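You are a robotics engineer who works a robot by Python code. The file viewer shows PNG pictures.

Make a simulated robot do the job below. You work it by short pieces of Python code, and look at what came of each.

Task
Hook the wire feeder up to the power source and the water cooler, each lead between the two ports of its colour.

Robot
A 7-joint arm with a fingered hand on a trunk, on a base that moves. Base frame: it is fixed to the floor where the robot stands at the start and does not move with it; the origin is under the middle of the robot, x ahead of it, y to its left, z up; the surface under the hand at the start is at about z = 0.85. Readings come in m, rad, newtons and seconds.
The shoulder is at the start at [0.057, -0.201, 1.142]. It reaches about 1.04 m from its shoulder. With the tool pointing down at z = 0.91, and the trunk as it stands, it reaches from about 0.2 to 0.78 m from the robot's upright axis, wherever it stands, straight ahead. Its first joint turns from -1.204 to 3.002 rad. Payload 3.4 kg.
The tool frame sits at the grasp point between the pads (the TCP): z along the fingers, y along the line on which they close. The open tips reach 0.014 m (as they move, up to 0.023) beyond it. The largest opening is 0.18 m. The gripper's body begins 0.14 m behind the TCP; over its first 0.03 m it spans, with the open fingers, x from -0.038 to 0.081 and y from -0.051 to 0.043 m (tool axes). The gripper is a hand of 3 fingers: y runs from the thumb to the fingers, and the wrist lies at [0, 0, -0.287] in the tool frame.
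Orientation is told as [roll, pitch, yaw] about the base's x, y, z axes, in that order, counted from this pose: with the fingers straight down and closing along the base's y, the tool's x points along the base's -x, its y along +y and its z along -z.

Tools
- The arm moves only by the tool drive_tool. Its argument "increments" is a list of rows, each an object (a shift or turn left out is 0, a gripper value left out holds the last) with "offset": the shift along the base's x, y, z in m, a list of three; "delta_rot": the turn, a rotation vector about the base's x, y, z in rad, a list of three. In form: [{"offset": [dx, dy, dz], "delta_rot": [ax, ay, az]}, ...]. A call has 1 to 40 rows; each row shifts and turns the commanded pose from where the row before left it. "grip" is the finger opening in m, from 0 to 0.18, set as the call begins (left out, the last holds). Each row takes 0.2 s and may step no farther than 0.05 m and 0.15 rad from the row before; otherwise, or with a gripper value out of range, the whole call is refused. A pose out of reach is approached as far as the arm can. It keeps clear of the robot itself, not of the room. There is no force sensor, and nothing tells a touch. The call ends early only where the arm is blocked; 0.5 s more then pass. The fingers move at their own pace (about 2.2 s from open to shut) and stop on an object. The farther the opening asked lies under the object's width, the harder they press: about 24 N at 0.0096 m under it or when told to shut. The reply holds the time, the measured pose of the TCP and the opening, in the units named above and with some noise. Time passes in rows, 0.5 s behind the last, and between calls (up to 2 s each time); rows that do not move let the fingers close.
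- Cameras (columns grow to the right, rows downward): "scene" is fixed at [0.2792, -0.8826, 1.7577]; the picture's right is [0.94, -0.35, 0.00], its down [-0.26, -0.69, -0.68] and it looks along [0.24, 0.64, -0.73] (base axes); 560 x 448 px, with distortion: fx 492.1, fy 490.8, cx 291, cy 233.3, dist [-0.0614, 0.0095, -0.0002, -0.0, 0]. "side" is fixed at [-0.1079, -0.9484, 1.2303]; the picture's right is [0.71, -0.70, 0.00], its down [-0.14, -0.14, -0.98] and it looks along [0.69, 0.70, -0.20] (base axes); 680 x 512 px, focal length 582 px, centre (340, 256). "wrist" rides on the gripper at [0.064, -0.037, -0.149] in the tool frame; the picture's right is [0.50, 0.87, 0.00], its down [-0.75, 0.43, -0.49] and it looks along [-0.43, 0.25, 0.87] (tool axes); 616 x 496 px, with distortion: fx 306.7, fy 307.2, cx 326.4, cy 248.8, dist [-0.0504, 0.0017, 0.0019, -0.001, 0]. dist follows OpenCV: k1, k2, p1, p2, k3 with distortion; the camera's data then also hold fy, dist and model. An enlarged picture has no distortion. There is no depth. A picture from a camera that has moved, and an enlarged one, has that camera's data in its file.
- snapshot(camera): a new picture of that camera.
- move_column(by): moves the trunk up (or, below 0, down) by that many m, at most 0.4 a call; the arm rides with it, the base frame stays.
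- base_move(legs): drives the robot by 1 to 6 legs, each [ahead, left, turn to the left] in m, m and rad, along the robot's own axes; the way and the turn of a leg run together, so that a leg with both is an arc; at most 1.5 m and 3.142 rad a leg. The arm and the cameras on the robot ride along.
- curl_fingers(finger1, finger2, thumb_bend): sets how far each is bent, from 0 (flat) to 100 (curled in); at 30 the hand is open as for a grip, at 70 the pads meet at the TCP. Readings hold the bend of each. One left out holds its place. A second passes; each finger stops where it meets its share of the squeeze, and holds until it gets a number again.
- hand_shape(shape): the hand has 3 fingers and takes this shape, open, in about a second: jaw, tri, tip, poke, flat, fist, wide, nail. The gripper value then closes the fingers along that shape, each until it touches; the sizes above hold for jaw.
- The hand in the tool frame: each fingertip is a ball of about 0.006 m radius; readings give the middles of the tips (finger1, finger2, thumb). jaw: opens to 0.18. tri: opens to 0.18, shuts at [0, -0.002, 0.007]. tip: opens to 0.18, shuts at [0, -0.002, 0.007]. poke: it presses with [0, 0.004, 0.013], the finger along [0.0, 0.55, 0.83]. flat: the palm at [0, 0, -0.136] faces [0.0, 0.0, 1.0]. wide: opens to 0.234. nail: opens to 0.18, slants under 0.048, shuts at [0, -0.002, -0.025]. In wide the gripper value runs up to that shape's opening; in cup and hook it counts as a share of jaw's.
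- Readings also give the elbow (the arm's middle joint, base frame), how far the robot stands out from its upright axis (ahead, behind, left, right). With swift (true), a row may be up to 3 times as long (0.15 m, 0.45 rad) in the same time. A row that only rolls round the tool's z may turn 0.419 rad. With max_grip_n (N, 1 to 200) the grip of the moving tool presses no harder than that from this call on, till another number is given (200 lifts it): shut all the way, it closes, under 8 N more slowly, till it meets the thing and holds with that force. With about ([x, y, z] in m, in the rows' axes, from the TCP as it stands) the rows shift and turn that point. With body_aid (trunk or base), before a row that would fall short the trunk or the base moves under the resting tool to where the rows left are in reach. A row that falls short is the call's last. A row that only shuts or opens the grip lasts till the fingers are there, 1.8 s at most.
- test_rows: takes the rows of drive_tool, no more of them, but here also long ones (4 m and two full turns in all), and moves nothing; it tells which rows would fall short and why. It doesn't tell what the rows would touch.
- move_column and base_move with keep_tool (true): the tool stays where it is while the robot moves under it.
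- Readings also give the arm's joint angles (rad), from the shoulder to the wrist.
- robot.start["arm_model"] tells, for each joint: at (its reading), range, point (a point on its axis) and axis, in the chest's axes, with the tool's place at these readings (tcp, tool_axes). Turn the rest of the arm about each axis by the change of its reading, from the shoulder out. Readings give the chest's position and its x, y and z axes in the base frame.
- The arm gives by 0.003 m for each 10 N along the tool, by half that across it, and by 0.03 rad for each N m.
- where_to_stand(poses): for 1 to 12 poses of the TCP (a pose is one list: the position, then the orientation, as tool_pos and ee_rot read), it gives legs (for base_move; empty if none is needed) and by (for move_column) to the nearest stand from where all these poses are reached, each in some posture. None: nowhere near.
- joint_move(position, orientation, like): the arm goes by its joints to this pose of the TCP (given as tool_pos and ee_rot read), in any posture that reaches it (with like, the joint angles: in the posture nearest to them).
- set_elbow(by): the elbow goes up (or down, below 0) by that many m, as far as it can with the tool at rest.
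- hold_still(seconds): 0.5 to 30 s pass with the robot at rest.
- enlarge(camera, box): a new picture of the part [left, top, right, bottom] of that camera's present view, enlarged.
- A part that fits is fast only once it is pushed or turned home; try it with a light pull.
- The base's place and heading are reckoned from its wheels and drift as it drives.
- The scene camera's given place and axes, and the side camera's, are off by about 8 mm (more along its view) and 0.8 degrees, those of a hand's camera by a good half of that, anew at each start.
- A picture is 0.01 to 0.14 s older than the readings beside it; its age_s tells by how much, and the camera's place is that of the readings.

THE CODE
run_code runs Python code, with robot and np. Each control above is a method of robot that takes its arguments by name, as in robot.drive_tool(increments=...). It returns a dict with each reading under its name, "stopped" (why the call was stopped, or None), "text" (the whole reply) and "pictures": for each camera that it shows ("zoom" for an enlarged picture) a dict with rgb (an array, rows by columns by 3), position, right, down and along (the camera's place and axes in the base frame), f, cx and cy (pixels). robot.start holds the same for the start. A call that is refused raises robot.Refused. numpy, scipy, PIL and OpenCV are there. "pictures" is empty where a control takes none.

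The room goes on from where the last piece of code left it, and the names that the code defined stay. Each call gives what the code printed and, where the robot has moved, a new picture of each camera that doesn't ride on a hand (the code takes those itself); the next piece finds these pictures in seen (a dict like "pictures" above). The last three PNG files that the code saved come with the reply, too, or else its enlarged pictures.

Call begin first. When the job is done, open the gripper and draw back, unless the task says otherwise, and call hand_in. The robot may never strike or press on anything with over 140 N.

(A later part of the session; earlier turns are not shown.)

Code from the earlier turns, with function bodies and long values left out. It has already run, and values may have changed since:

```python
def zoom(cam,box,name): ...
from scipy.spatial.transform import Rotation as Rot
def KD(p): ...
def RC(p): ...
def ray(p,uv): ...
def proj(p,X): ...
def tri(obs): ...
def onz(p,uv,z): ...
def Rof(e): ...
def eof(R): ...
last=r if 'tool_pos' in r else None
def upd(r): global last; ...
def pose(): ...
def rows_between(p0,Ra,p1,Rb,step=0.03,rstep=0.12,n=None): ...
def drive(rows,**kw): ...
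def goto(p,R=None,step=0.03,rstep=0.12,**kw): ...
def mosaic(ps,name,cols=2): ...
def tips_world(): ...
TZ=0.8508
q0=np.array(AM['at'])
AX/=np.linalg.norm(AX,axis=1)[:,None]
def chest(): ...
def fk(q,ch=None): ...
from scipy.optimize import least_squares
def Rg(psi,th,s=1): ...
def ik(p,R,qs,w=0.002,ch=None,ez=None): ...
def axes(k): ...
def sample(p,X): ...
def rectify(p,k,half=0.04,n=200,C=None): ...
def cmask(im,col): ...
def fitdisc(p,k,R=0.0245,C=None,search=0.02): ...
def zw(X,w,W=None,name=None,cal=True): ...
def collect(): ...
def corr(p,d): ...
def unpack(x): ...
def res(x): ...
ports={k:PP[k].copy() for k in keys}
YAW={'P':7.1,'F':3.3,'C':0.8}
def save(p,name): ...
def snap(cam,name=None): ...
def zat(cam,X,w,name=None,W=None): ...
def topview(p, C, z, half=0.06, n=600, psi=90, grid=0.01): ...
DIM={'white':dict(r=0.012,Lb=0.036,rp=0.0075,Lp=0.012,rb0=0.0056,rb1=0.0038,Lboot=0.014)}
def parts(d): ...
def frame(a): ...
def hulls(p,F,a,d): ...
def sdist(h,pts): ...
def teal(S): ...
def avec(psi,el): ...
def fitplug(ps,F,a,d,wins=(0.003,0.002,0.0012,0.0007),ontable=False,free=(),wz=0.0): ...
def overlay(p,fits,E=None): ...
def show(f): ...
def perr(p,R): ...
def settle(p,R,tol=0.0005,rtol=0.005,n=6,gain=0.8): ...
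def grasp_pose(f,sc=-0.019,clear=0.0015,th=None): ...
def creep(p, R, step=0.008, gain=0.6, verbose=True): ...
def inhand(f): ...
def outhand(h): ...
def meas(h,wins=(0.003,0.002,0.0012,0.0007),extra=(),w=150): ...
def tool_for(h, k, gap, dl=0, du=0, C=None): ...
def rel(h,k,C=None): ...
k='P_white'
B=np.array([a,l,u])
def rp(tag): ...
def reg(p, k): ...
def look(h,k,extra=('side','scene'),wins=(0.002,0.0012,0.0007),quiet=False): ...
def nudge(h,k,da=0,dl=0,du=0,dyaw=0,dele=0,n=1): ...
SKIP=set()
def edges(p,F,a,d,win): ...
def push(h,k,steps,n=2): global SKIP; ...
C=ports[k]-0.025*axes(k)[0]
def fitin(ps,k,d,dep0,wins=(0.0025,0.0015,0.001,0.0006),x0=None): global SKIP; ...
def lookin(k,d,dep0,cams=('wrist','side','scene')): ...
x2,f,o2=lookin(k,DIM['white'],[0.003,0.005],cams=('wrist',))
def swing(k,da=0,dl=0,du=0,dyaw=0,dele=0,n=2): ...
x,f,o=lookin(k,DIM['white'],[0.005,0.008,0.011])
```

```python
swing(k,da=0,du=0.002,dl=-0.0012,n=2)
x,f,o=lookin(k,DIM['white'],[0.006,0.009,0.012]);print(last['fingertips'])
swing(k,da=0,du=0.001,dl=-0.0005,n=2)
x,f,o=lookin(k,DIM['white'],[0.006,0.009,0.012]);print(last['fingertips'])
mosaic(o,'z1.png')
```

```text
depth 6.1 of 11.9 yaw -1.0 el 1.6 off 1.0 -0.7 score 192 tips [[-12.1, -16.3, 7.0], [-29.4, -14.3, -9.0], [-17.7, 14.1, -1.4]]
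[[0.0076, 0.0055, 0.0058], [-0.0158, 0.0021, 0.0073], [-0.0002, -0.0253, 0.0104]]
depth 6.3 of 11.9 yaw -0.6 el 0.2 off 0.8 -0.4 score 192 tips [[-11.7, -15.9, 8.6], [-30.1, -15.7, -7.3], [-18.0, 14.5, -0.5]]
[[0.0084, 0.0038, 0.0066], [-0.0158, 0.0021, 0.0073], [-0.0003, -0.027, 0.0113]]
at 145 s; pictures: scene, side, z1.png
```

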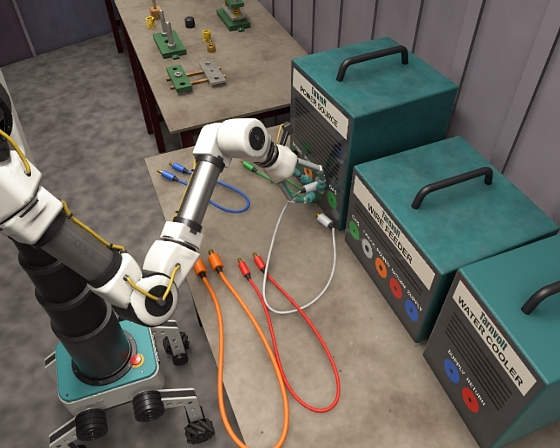

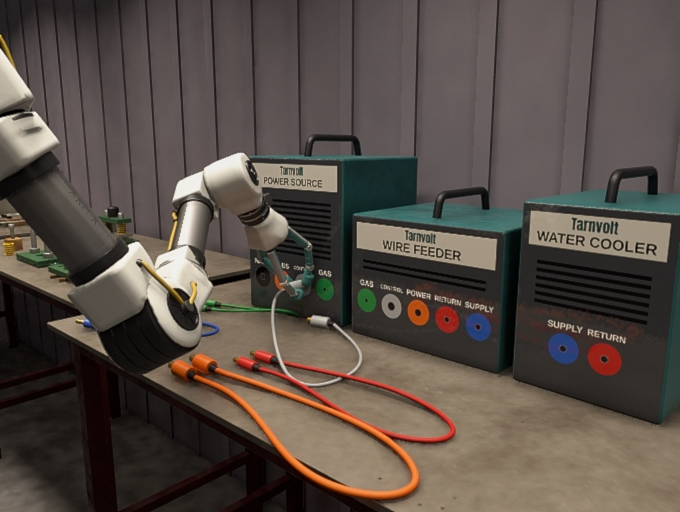

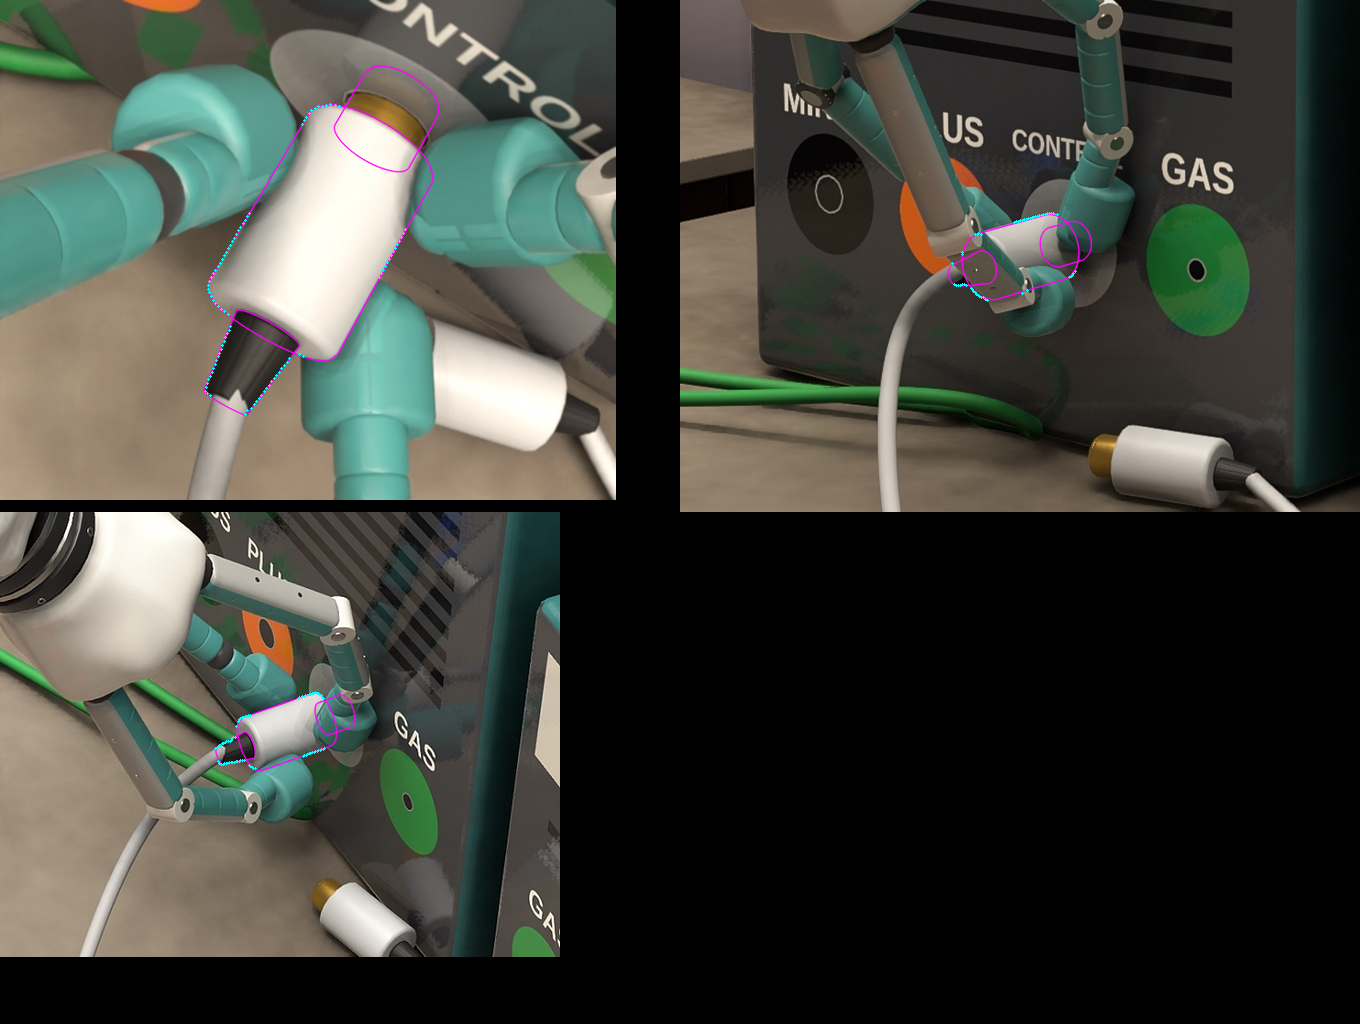

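```python
pa,_=pose()
swing(k,da=0.003,n=2)
print(B@(pose()[0]-pa)*1000)
x,f,o=lookin(k,DIM['white'],[0.006,0.009,0.012]);print(last['fingertips'],last['bend'])
mosaic(o,'z1.png')
```

```text
[ 1.9476 -0.5449 -1.5   ]
depth 6.7 of 11.9 yaw -0.6 el -0.5 off 0.9 -0.5 score 191 tips [[-11.4, -16.7, 6.5], [-28.2, -16.2, -8.8], [-16.1, 14.0, -2.0]]
[[0.0068, 0.004, 0.006], [-0.0158, 0.0021, 0.0073], [-0.0003, -0.027, 0.0113]] [70.0, 66.0, 65.0]
at 146 s; pictures: scene, side, z1.png
```

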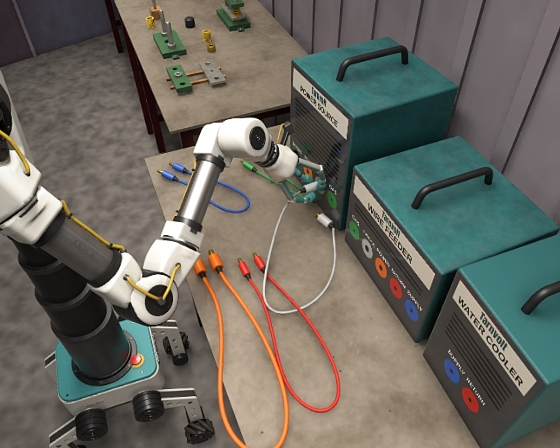

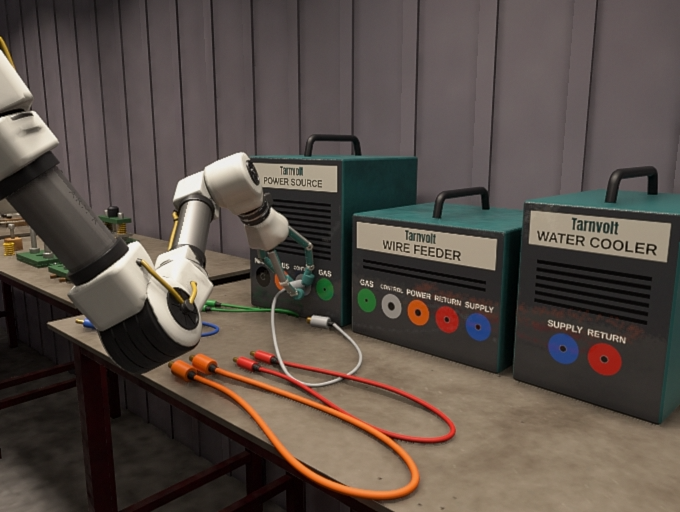

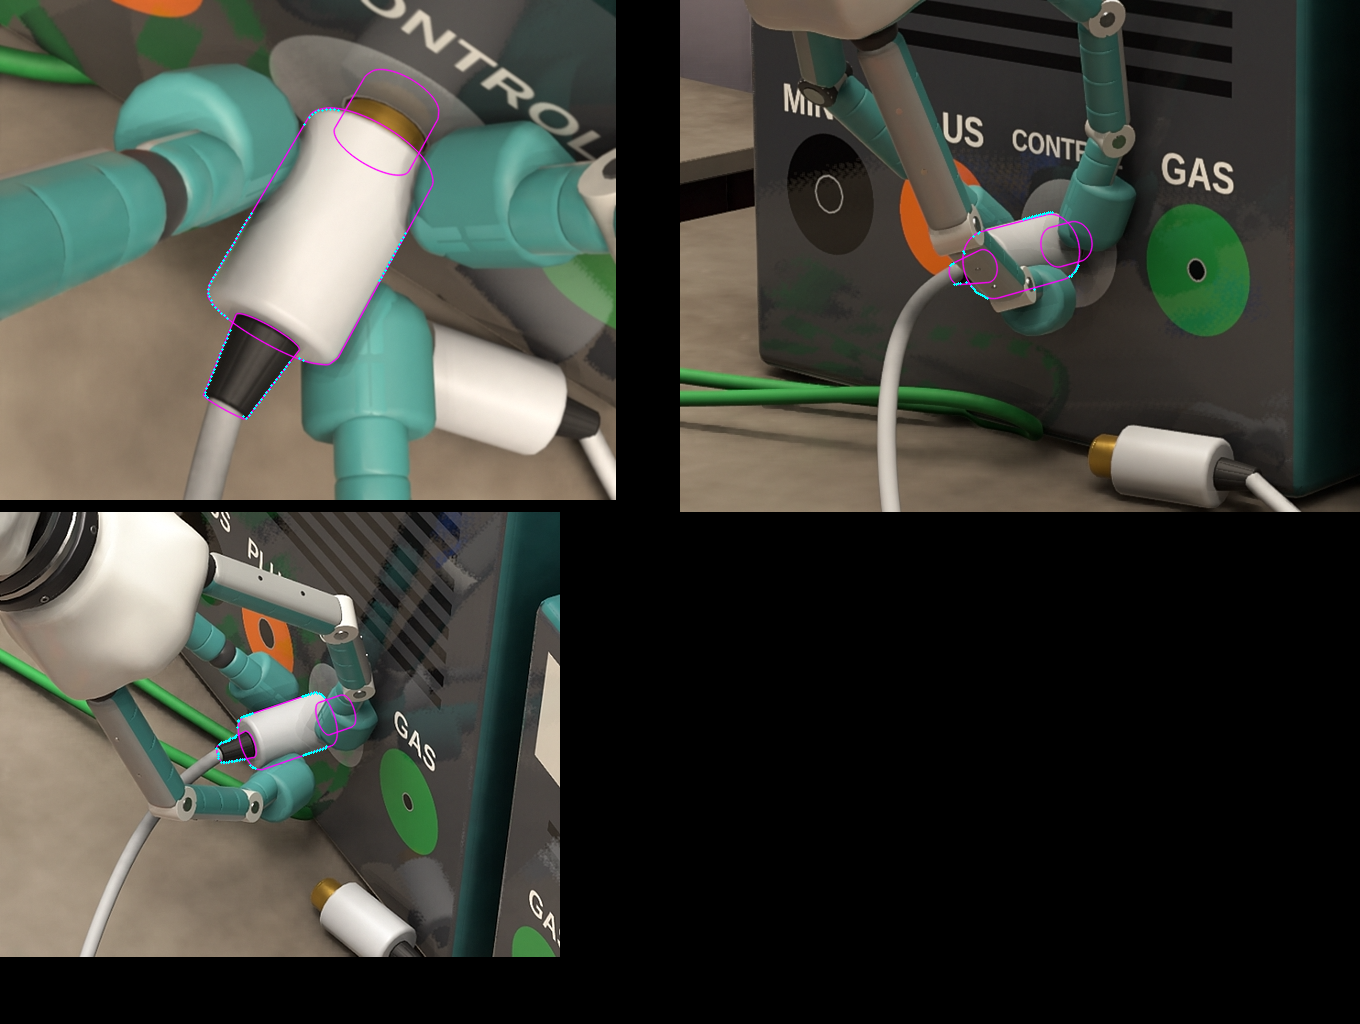

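```python
pa,_=pose()
swing(k,da=-0.005,du=0.0005,n=2)
print(B@(pose()[0]-pa)*1000)
x,f,o=lookin(k,DIM['white'],[0.004,0.0065,0.009]);print(last['fingertips'],last['bend'])
swing(k,da=-0.003,n=2)
print(B@(pose()[0]-pa)*1000)
x,f,o=lookin(k,DIM['white'],[0.004,0.0065,0.009]);print(last['fingertips'],last['bend'])
mosaic(o,'z1.png')
```

```text
[-1.4263 -0.1247  1.7   ]
depth 6.6 of 11.9 yaw 0.2 el -1.9 off 0.8 -0.4 score 187 tips [[-12.3, -15.9, 8.9], [-29.6, -16.3, -7.1], [-17.4, 13.9, -0.3]]
[[0.0077, 0.0031, 0.0059], [-0.0158, 0.0021, 0.0073], [-0.0003, -0.027, 0.0113]] [69.0, 66.0, 65.0]
[-4.6145  0.9779  2.9   ]
depth 8.9 of 11.9 yaw -1.2 el -0.4 off -1.3 0.2 score 82 tips [[-12.7, -17.6, 9.9], [-22.9, -19.4, 4.0], [-20.7, 12.4, 2.0]]
[[0.0095, 0.0061, 0.0076], [-0.0022, 0.0071, 0.0056], [0.0001, -0.0244, 0.0103]] [68.0, 70.0, 66.0]
at 148 s; pictures: scene, side, z1.png
```

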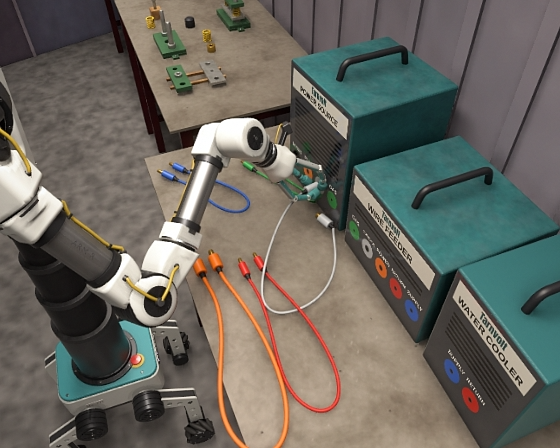

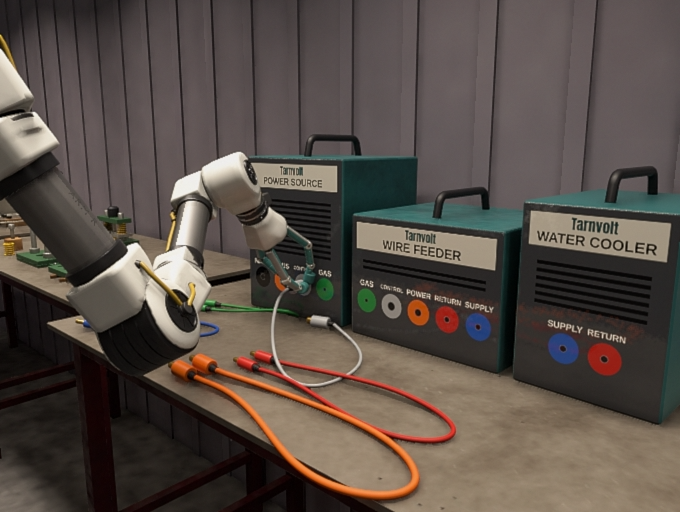

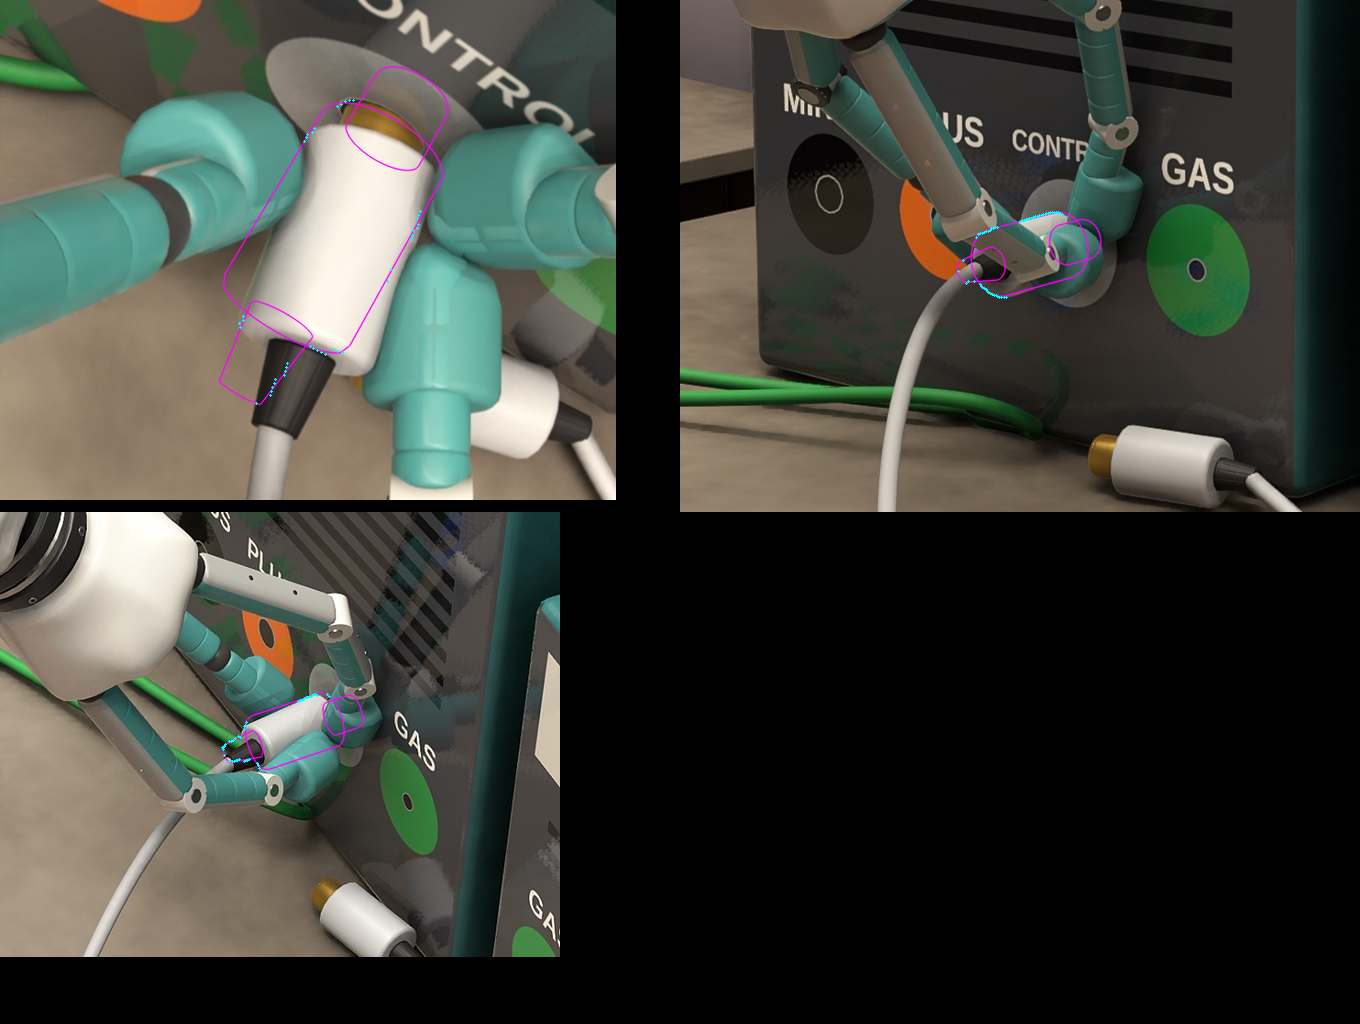

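```python
def lookin(k,d,dep0,cams=('wrist','side','scene'),x0s=((0,0),)):
    A,l,u=axes(k);C=ports[k]-0.026*A;ps=[]
    for c in cams:
        if c=='wrist':
            W=snap('wrist');pd=reg(zat('wrist',ports[k],130,W=W),k);pz=zat('wrist',C,180,W=W);pz['position']=pz['position']+pd.get('shift',0);ps.append(pz)
        else: ps.append(zat(c,C,{'side':114,'scene':94}[c]))
    x,f,o,sc_=max([fitin(ps,k,d,dep0,x0=np.radians(x0)) for x0 in x0s],key=lambda t:t[3])
    tp=(tips_world()-ports[k])@np.array([A,l,u]).T*1000
    print('depth %.1f of %.1f yaw %.1f el %.1f off %.1f %.1f score %d'%(x[0]*1000,d['Lp']*1000,*np.degrees(x[1:3]),x[3]*1000,x[4]*1000,sc_),'tips',tp.round(1).tolist())
    return x,f,o
x,f,o=lookin(k,DIM['white'],[0.005],x0s=((7,0),(11,0),(9,-4)))
mosaic(o,'z1.png')
```

```text
depth 5.3 of 11.9 yaw 8.1 el -2.0 off 0.2 0.3 score 191 tips [[-12.7, -17.6, 9.9], [-22.9, -19.4, 4.0], [-20.7, 12.4, 2.0]]
at 148 s; pictures: z1.png
```

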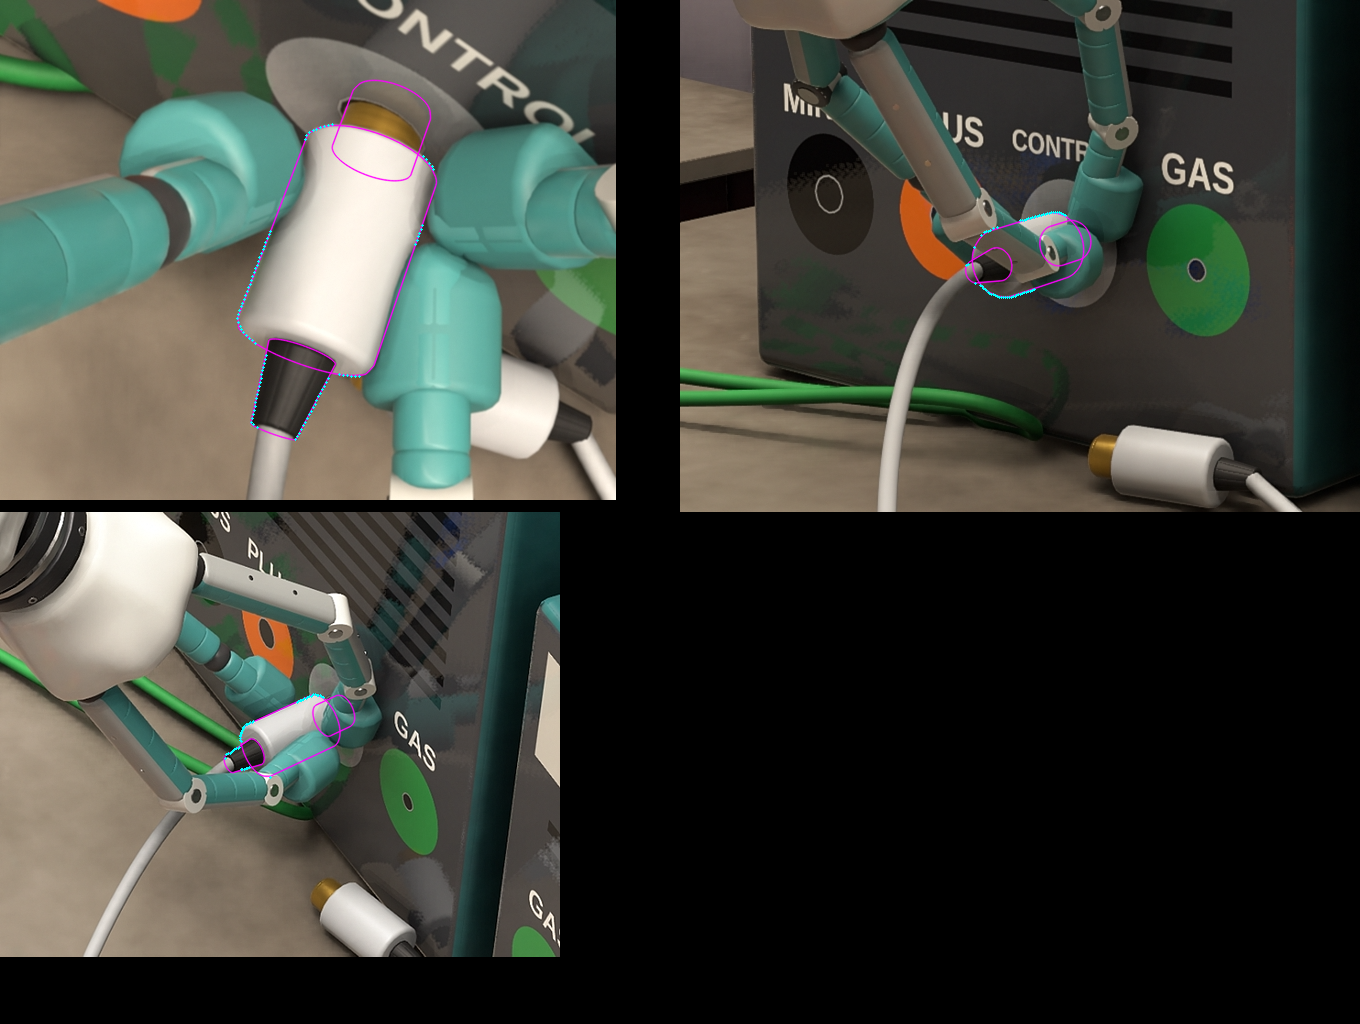

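```python
swing(k,da=0.001,dl=0.003,du=-0.0005,n=2)
x,f,o=lookin(k,DIM['white'],[0.006],x0s=((0,0),(5,0)),cams=('wrist','scene'));print(last['fingertips'],last['bend'])
upd(robot.curl_fingers(thumb_bend=61));print(last['fingertips'],last['bend'])
x,f,o2=lookin(k,DIM['white'],[0.005],x0s=((0,0),(6,0),(0,8),(-6,5)),cams=('wrist','scene'))
mosaic(o+o2,'z1.png')
```

```text
depth 5.6 of 11.9 yaw 8.0 el -3.1 off 0.2 -0.1 score 192 tips [[-12.4, -18.5, 10.2], [-36.9, -15.1, -11.5], [-19.1, 10.6, 1.1]]
[[0.0097, 0.0076, 0.0072], [-0.0228, 0.0023, 0.0086], [0.0005, -0.0219, 0.0115]] [67.0, 63.0, 66.0]
[[0.0085, 0.0063, 0.008], [-0.0191, 0.0011, 0.0084], [0.0, -0.0345, 0.0117]] [68.0, 65.0, 61.0]
depth 5.2 of 11.9 yaw 1.9 el -3.9 off 0.4 0.1 score 233 tips [[-13.2, -18.7, 8.2], [-34.6, -15.1, -9.6], [-20.4, 21.7, -0.1]]
at 150 s; pictures: scene, side, z1.png
```

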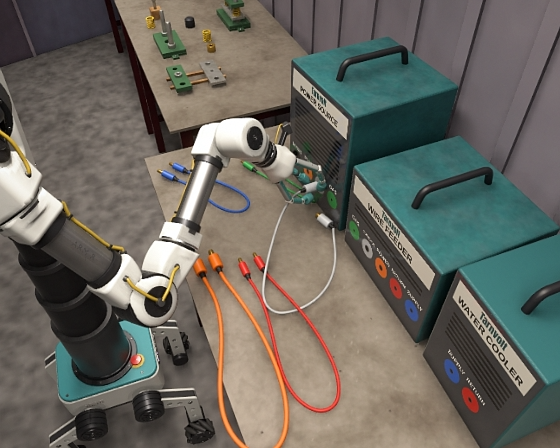

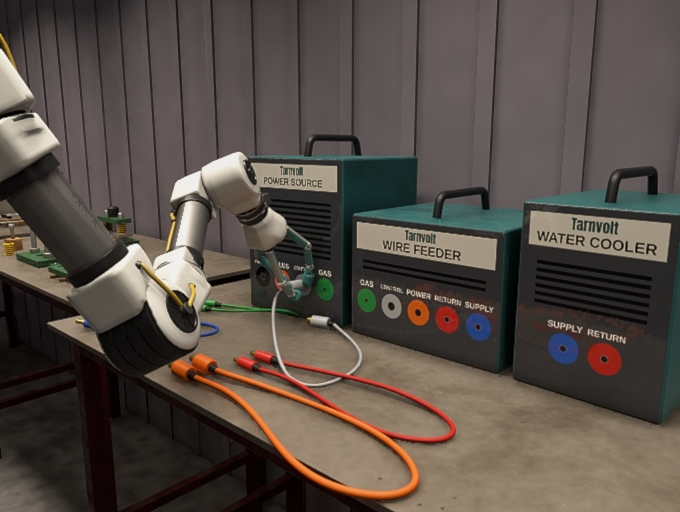

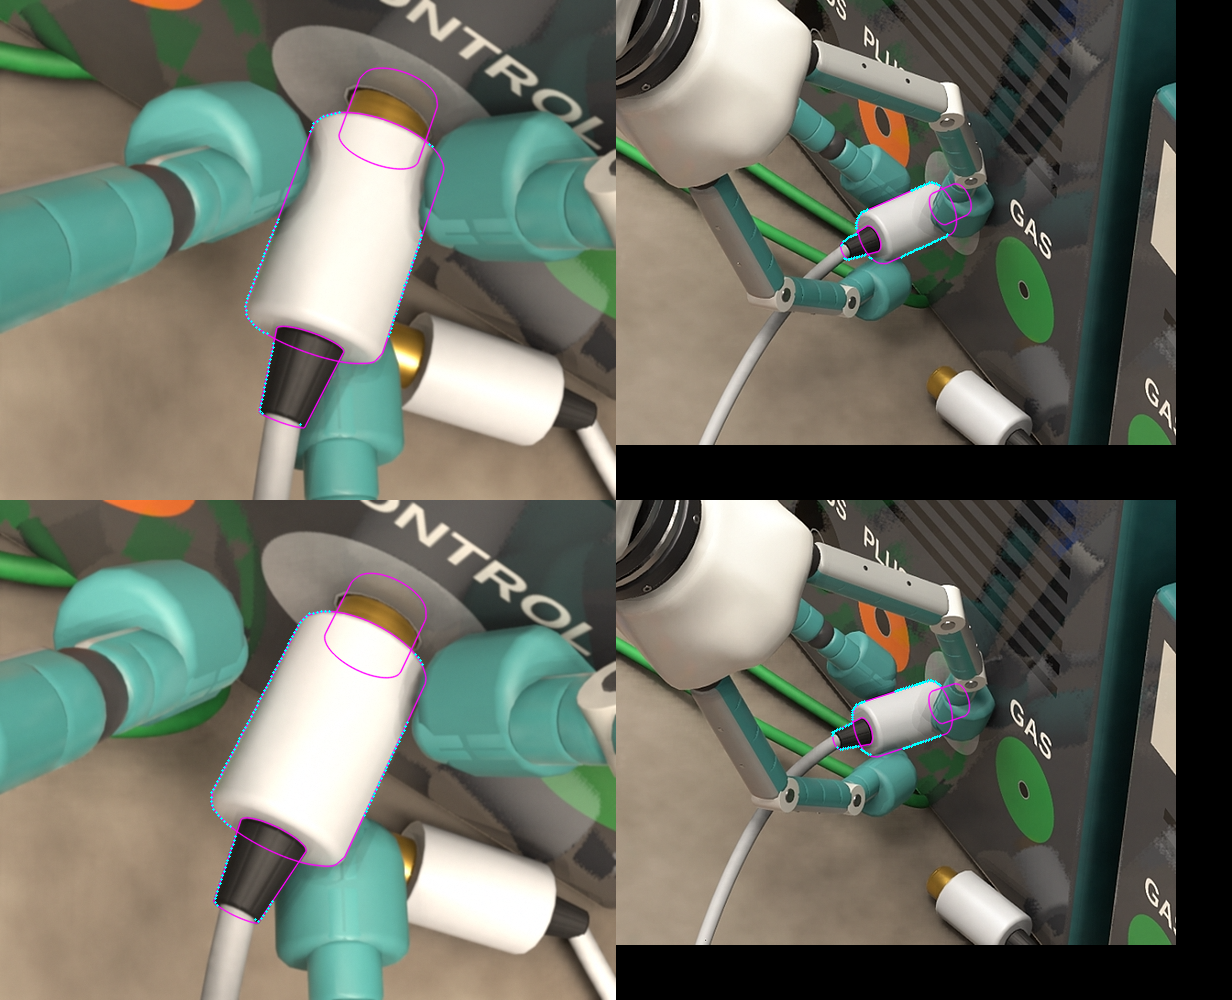

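```python
upd(robot.curl_fingers(finger1=65,finger2=61,thumb_bend=58));print(last['fingertips'],last['bend'])
upd(robot.hold_still(seconds=1))
x,f,o2=lookin(k,DIM['white'],[0.004],x0s=((0,0),(6,0),(0,8),(4,14)),cams=('wrist','scene','side'))
mosaic(o2,'z1.png')
```

```text
[[0.0151, 0.0089, 0.0073], [-0.0223, 0.0123, 0.0071], [-0.0004, -0.0367, 0.0071]] [65.0, 61.0, 57.0]
depth 4.9 of 11.9 yaw 2.9 el 4.2 off 0.0 -0.2 score 375 tips [[-8.3, -20.8, 13.2], [-37.2, -26.9, -10.4], [-23.8, 23.8, 3.5]]
at 152 s; pictures: scene, side, z1.png
```

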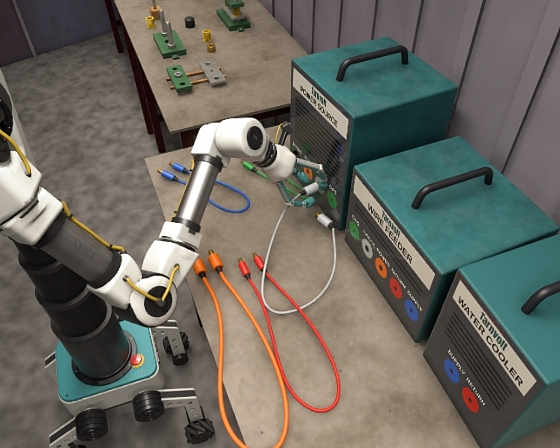

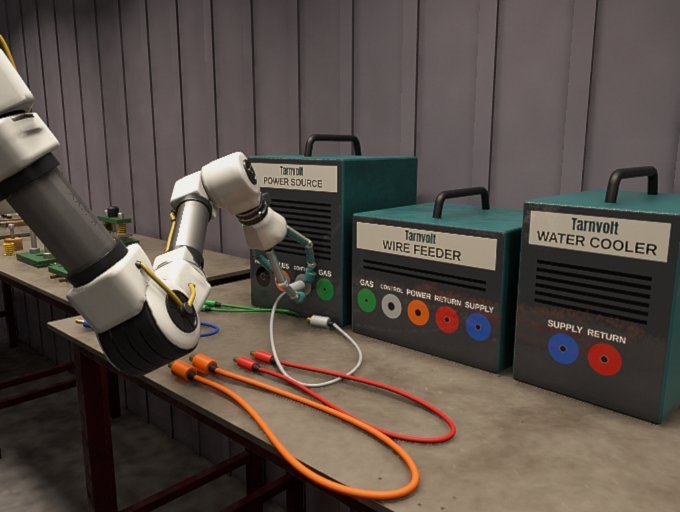

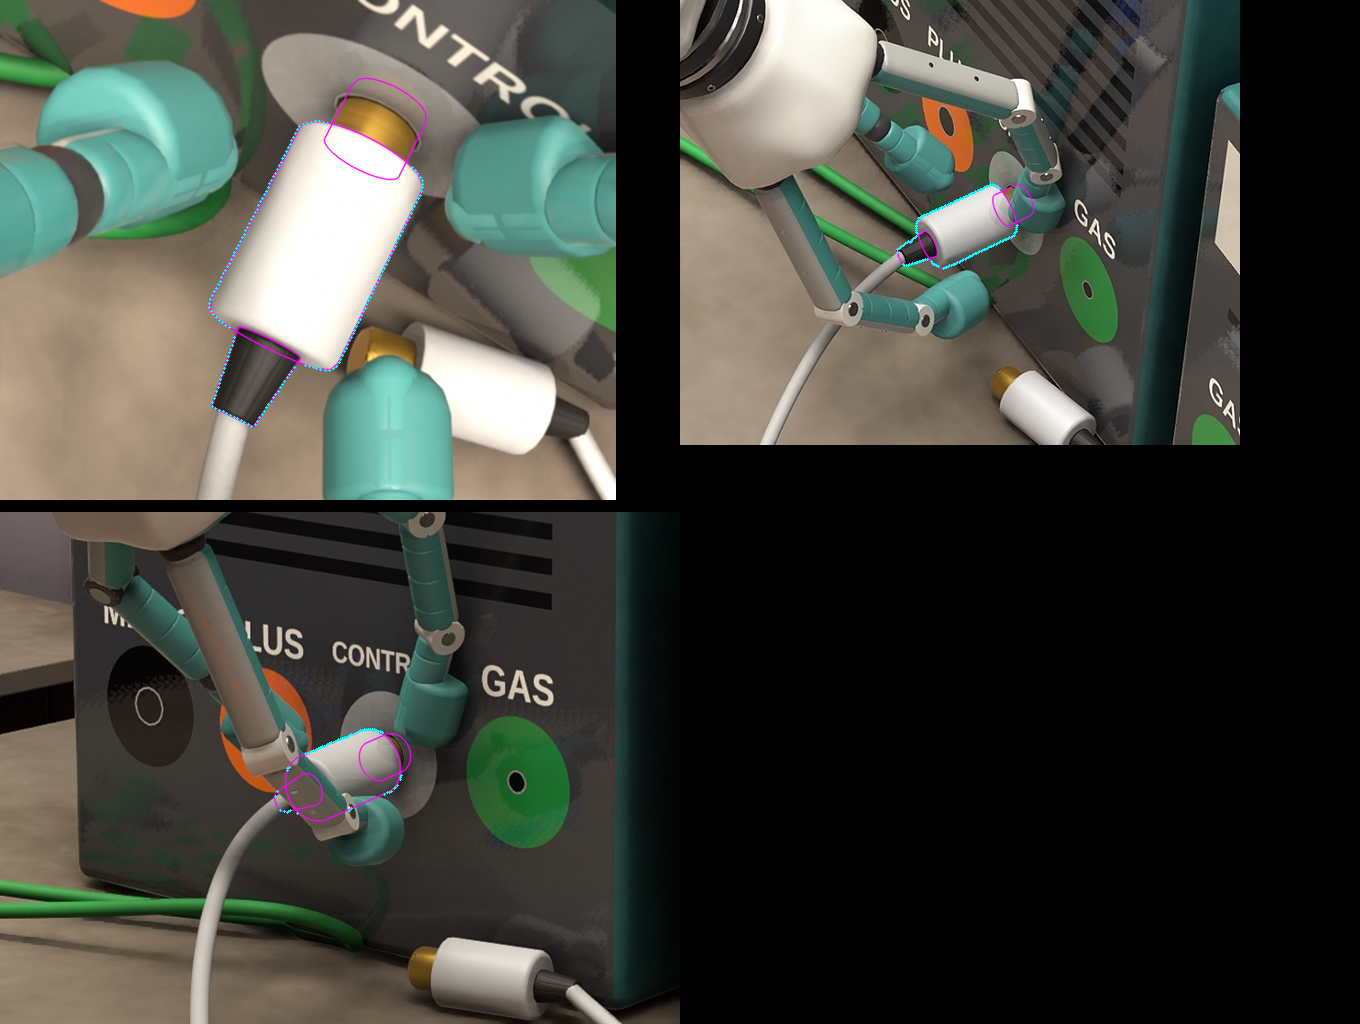

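```python
def Rax(psi,phi):
    psi,phi=np.radians([psi,phi]);a=np.array([np.cos(psi),np.sin(psi),0]);u=np.array([0,0,1.])
    z=np.cos(phi)*a-np.sin(phi)*u;t=np.sin(phi)*a+np.cos(phi)*u;r=np.cross(z,t);c=np.sqrt(3)/2
    return np.column_stack([c*t-0.5*r,0.5*t+c*r,z])
A,l,u=axes(k)
drive([{'offset':(-0.006*A).tolist()}]+[{'offset':(-0.004*A+0.012*u).tolist()}]*5)
print(last['joint angles'],last['elbow'])
for kk in ['P_orange','P_white','F_white','F_blue','C_red']:
    for ez in (1.1,1.2):
        q,e,pts=ik(ports[kk]-0.06*axes(kk)[0],Rax(YAW[kk[0]],6),np.array(last['joint angles']),ez=ez);print(kk,q.round(2),'%.4f'%e,pts[3].round(2),pts[5].round(2))
pt=ports[k]-0.07*A+0.055*u
print(robot.test_rows(increments=rows_between(*pose(),pt,Rax(7.1,6),rstep=0.1))['text'])
x,f,o2=lookin(k,DIM['white'],[0.005],x0s=((3,4),),cams=('scene','side'))
```

```text
[0.476, 0.29, -0.696, 2.094, 0.173, -1.662, 2.18] [0.2116, -0.2899, 1.0105]
P_orange [ 0.7   0.51 -1.69  1.68 -0.89 -1.26  2.98] 0.0031 [ 0.24 -0.36  1.06] [ 0.32 -0.03  0.96]
P_orange [ 0.75  0.51 -1.76  1.7  -0.84 -1.3   2.98] 0.0095 [ 0.25 -0.36  1.07] [ 0.32 -0.03  0.97]
P_white [ 0.58  0.64 -1.53  1.72 -0.97 -1.11  2.98] 0.0035 [ 0.2  -0.41  1.06] [ 0.33 -0.09  0.96]
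P_white [ 0.65  0.65 -1.61  1.74 -0.92 -1.16  2.98] 0.0102 [ 0.22 -0.41  1.07] [ 0.33 -0.09  0.97]
F_white [-0.06  0.72 -0.49  1.69 -1.25 -0.43  2.98] 0.0110 [ 0.03 -0.44  1.03] [ 0.34 -0.29  0.97]
F_white [ 0.02  0.82 -0.65  1.72 -1.15 -0.55  2.98] 0.0184 [ 0.05 -0.47  1.06] [ 0.34 -0.28  0.98]
F_blue [-0.17  0.6  -0.02  1.66  0.45  0.    1.19] 0.0047 [-0.   -0.42  1.01] [ 0.35 -0.48  0.96]
F_blue [ 0.39  1.25 -1.07  1.77  2.01  0.65  0.29] 0.0001 [ 0.09 -0.56  1.2 ] [ 0.35 -0.47  0.96]
C_red [ 0.02  0.9   0.13  1.14  2.54 -0.43 -0.66] 0.0003 [ 0.06 -0.51  1.09] [ 0.36 -0.66  0.96]
C_red [ 0.46  1.23 -1.19  1.24  1.4   0.65  1.09] 0.0001 [ 0.1  -0.56  1.2 ] [ 0.36 -0.66  0.95]
every row is in reach
fingertips at the last pose, as now bent (base frame): [[0.61, -0.049, 1.002], [0.608, -0.072, 0.971], [0.601, -0.018, 0.967]]
depth 5.1 of 11.9 yaw 1.5 el 5.8 off -0.3 0.0 score 218 tips [[-36.0, -22.5, 72.3], [-64.9, -28.6, 48.7], [-51.5, 22.1, 62.6]]
at 154 s; pictures: scene, side, 402_zoom.png, 403_zoom.png
```

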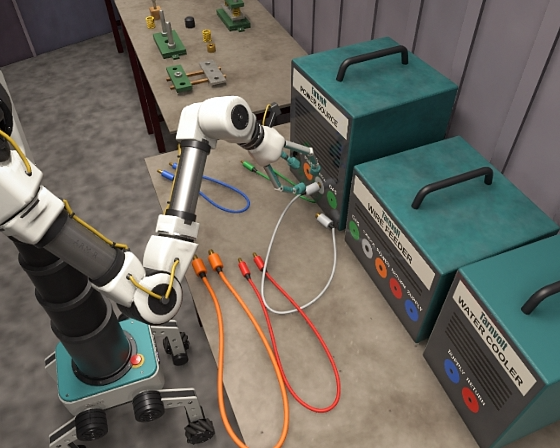

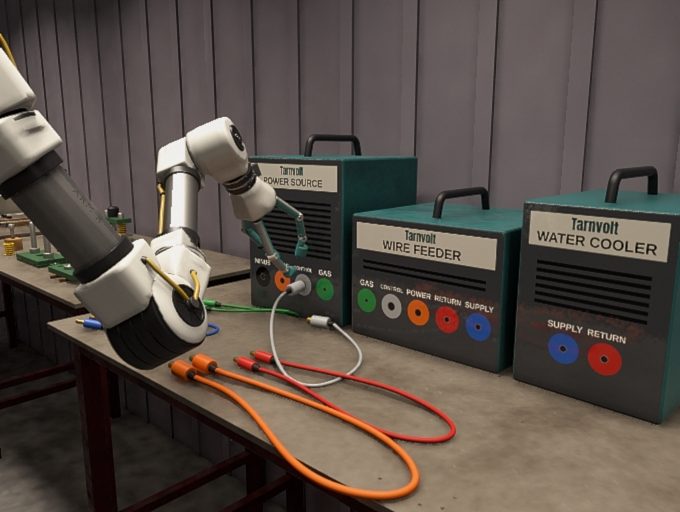

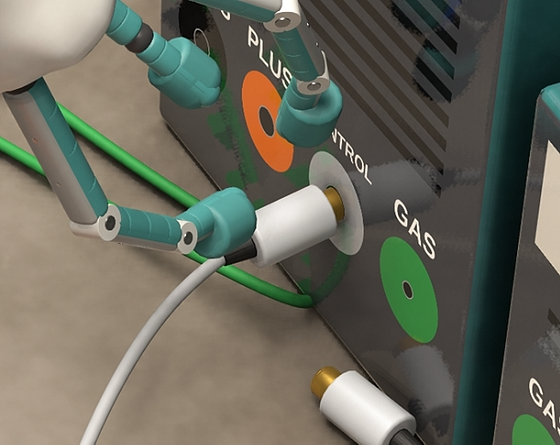

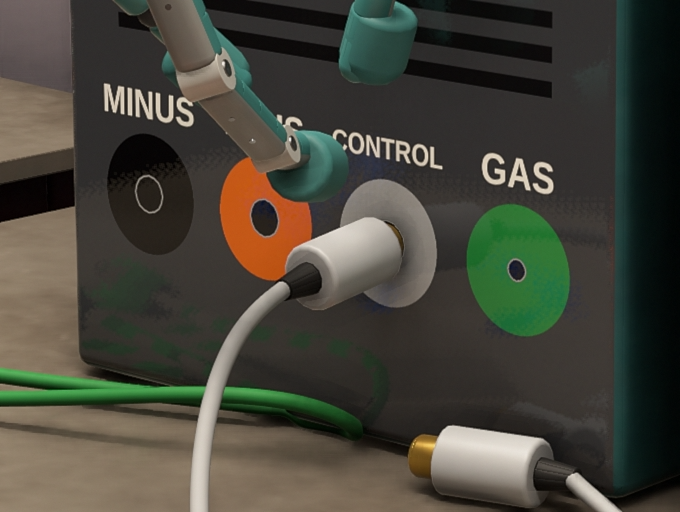

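```python
upd(robot.curl_fingers(finger1=63,finger2=63,thumb_bend=63))
Rx=Rax(7.1,6)
goto(ports[k]-0.075*A+0.055*u,Rx,rstep=0.08)
print(last['joint angles'],last['elbow'],last['fingertips'])
x,f,o2=lookin(k,DIM['white'],[0.005],x0s=((2,5),))
snap('wrist','w.png');mosaic(o2,'z1.png')
```

```text
at [ 0.5948 -0.0506  0.9862] err [0.0003 0.0027 0.0015] rot err 0.006 open 0.023
[0.131, 0.489, -0.918, 1.874, -1.059, -0.822, 2.543] [0.0854, -0.3577, 0.9842] [[0.0188, 0.011, 0.0068], [-0.0199, 0.0115, 0.0073], [0.0, -0.0216, 0.0067]]
no disc
depth 4.9 of 11.9 yaw 2.7 el 4.3 off -0.0 -0.3 score 281 tips [[-65.4, 2.6, 77.5], [-68.2, -17.3, 44.4], [-68.8, 21.3, 45.0]]
at 158 s; pictures: scene, side, w.png, z1.png
```

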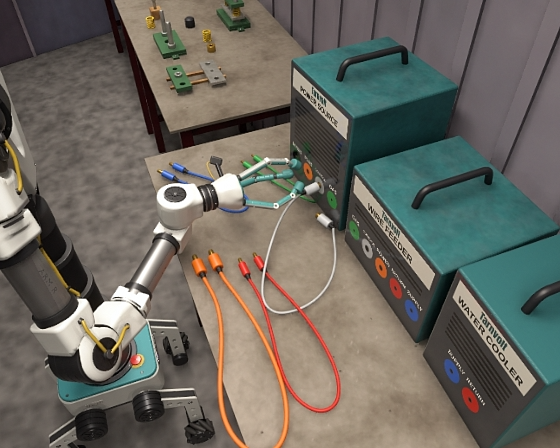

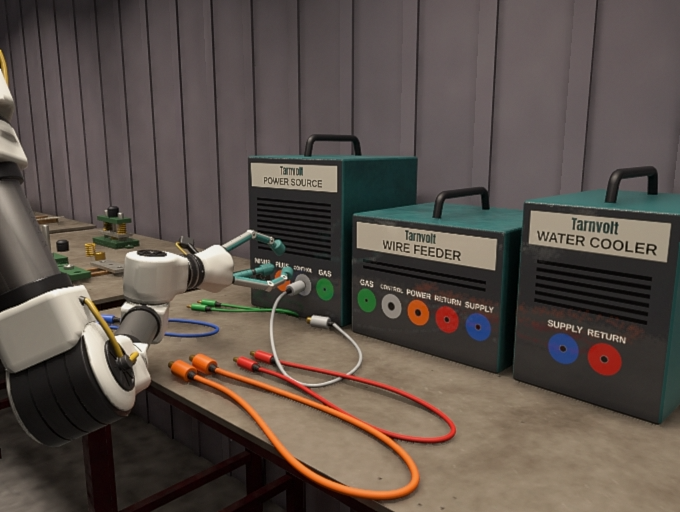

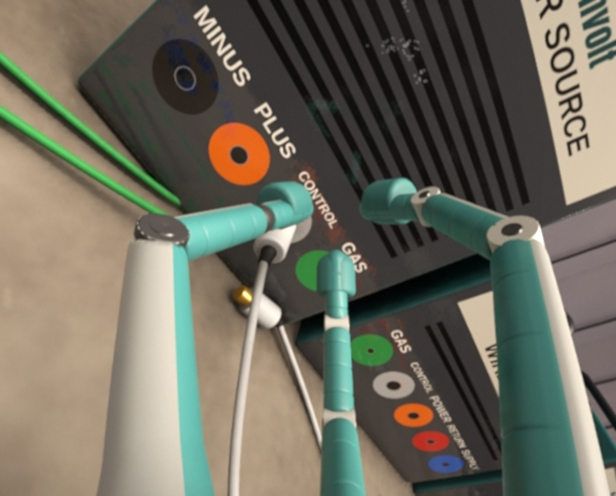

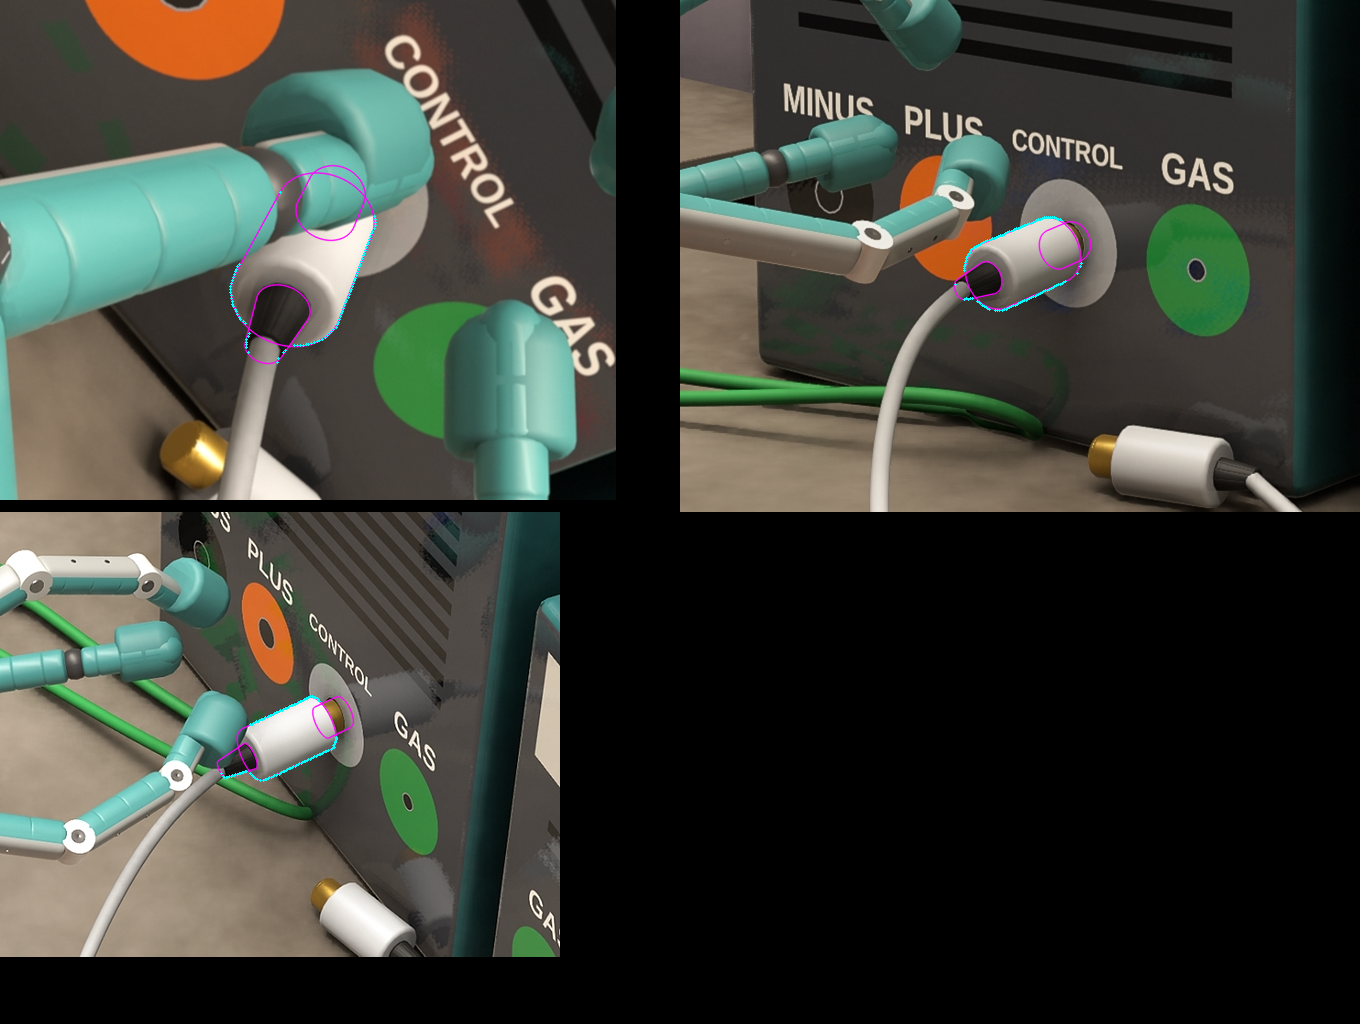

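```python
def bodypts(q):
    p,R,pts=fk(q);cp,cR=chest();Rr=np.eye(3);axs=[]
    for i in range(7):
        axs.append(cR@Rr@AX[i]);Rr=Rr@Rot.from_rotvec(AX[i]*(q[i]-q0[i])).as_matrix()
    return dict(tcp=p,elbow=pts[3],wrist=pts[5],fore=pts[5]-0.066*axs[5],cam=p+R@[0.075,-0.043,-0.16])
def lowest(q=None):
    b=bodypts(last['joint angles'] if q is None else q)
    return {n:round(float(b[n][2]-r-TZ),3) for n,r in (('elbow',0.095),('wrist',0.07),('fore',0.055))}
print(lowest())
qn=np.array(last['joint angles'])
def flip(q):
    q=np.array(q,float);q[4]+=np.pi*(-1 if q[4]>0 else 1);q[5]*=-1;q[6]+=np.pi*(-1 if q[6]>0 else 1);return q
for kk in ['P_orange','P_white','P_green','F_green','F_white','F_orange','F_red','F_blue','C_blue','C_red']:
    q,e,pts=ik(ports[kk]-0.05*axes(kk)[0],Rax(YAW[kk[0]],3),np.array([0.5,0.9,-1.2,1.7,2.0,0.9,0.]),ez=1.17);print(kk,q.round(2),'%.4f'%e,pts[3].round(2),lowest(q))
ph=np.array([0.56,-0.06,1.04])
qa,e,_=ik(ph,Rx,qn);qb,e2,_=ik(ph,Rx,np.array([0.5,0.7,-1.3,1.9,2.0,1.0,0.]),ez=1.12);print(qa,e,qb,e2)
for t in np.linspace(0,1,7):
    q=qa+(qb-qa)*t;b=bodypts(q);print(b['tcp'].round(3),b['cam'].round(3),lowest(q))
```

```text
{'elbow': 0.039, 'wrist': 0.094, 'fore': 0.044}
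P_orange [ 1.16  0.37 -2.05  1.86  2.6   1.58 -0.1 ] 0.0000 [ 0.35 -0.31  1.17] {'elbow': 0.223, 'wrist': 0.024, 'fore': 0.099}
P_white [ 1.12  0.54 -2.    1.92  2.51  1.48 -0.1 ] 0.0000 [ 0.32 -0.38  1.17] {'elbow': 0.223, 'wrist': 0.024, 'fore': 0.099}
P_green [ 1.06  0.71 -1.92  1.96  2.42  1.34 -0.1 ] 0.0000 [ 0.29 -0.43  1.17] {'elbow': 0.223, 'wrist': 0.024, 'fore': 0.099}
F_green [ 0.92  0.92 -1.73  1.95  2.33  1.18 -0.07] 0.0000 [ 0.22 -0.49  1.17] {'elbow': 0.223, 'wrist': 0.021, 'fore': 0.095}
F_white [ 0.76  1.04 -1.53  1.93  2.25  1.02 -0.03] 0.0000 [ 0.17 -0.52  1.17] {'elbow': 0.224, 'wrist': 0.02, 'fore': 0.093}
F_orange [ 0.58  1.11 -1.3   1.88  2.16  0.86  0.04] 0.0000 [ 0.13 -0.53  1.17] {'elbow': 0.224, 'wrist': 0.02, 'fore': 0.091}
F_red [ 0.41  1.16 -1.08  1.81  2.05  0.73  0.15] 0.0000 [ 0.1  -0.54  1.17] {'elbow': 0.224, 'wrist': 0.02, 'fore': 0.086}
F_blue [ 0.29  1.17 -0.92  1.71  1.89  0.63  0.33] 0.0000 [ 0.08 -0.55  1.17] {'elbow': 0.225, 'wrist': 0.02, 'fore': 0.078}
C_blue [ 0.27  1.18 -0.89  1.38  1.48  0.59  0.85] 0.0001 [ 0.08 -0.55  1.17] {'elbow': 0.225, 'wrist': 0.019, 'fore': 0.047}
C_red [ 0.42  1.16 -1.09  1.14  1.29  0.68  1.16] 0.0001 [ 0.1  -0.54  1.17] {'elbow': 0.225, 'wrist': 0.019, 'fore': 0.027}
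[ 0.1108  0.548  -0.93    2.0902 -0.9415 -0.9328  2.3907] 1.173776837478959e-05 [ 0.7479  0.7914 -1.3646  2.3519  2.5862  1.3526 -0.6508] 2.961585117574143e-05
[ 0.56 -0.06  1.04] [ 0.397 -0.005  1.1  ] {'elbow': 0.047, 'wrist': 0.149, 'fore': 0.1}
[0.527 0.074 1.017] [0.365 0.038 1.092] {'elbow': 0.061, 'wrist': 0.159, 'fore': 0.125}
[0.459 0.153 1.076] [0.324 0.04  1.119] {'elbow': 0.079, 'wrist': 0.156, 'fore': 0.149}
[0.435 0.152 1.169] [0.311 0.02  1.152] {'elbow': 0.099, 'wrist': 0.145, 'fore': 0.171}
[0.483 0.095 1.216] [0.331 0.007 1.172] {'elbow': 0.122, 'wrist': 0.136, 'fore': 0.191}
[0.553 0.02  1.166] [0.372 0.003 1.161] {'elbow': 0.147, 'wrist': 0.135, 'fore': 0.211}
[ 0.56 -0.06  1.04] [ 0.397 -0.005  1.1  ] {'elbow': 0.174, 'wrist': 0.149, 'fore': 0.229}
at 158 s; pictures: none, as the robot has not moved
```

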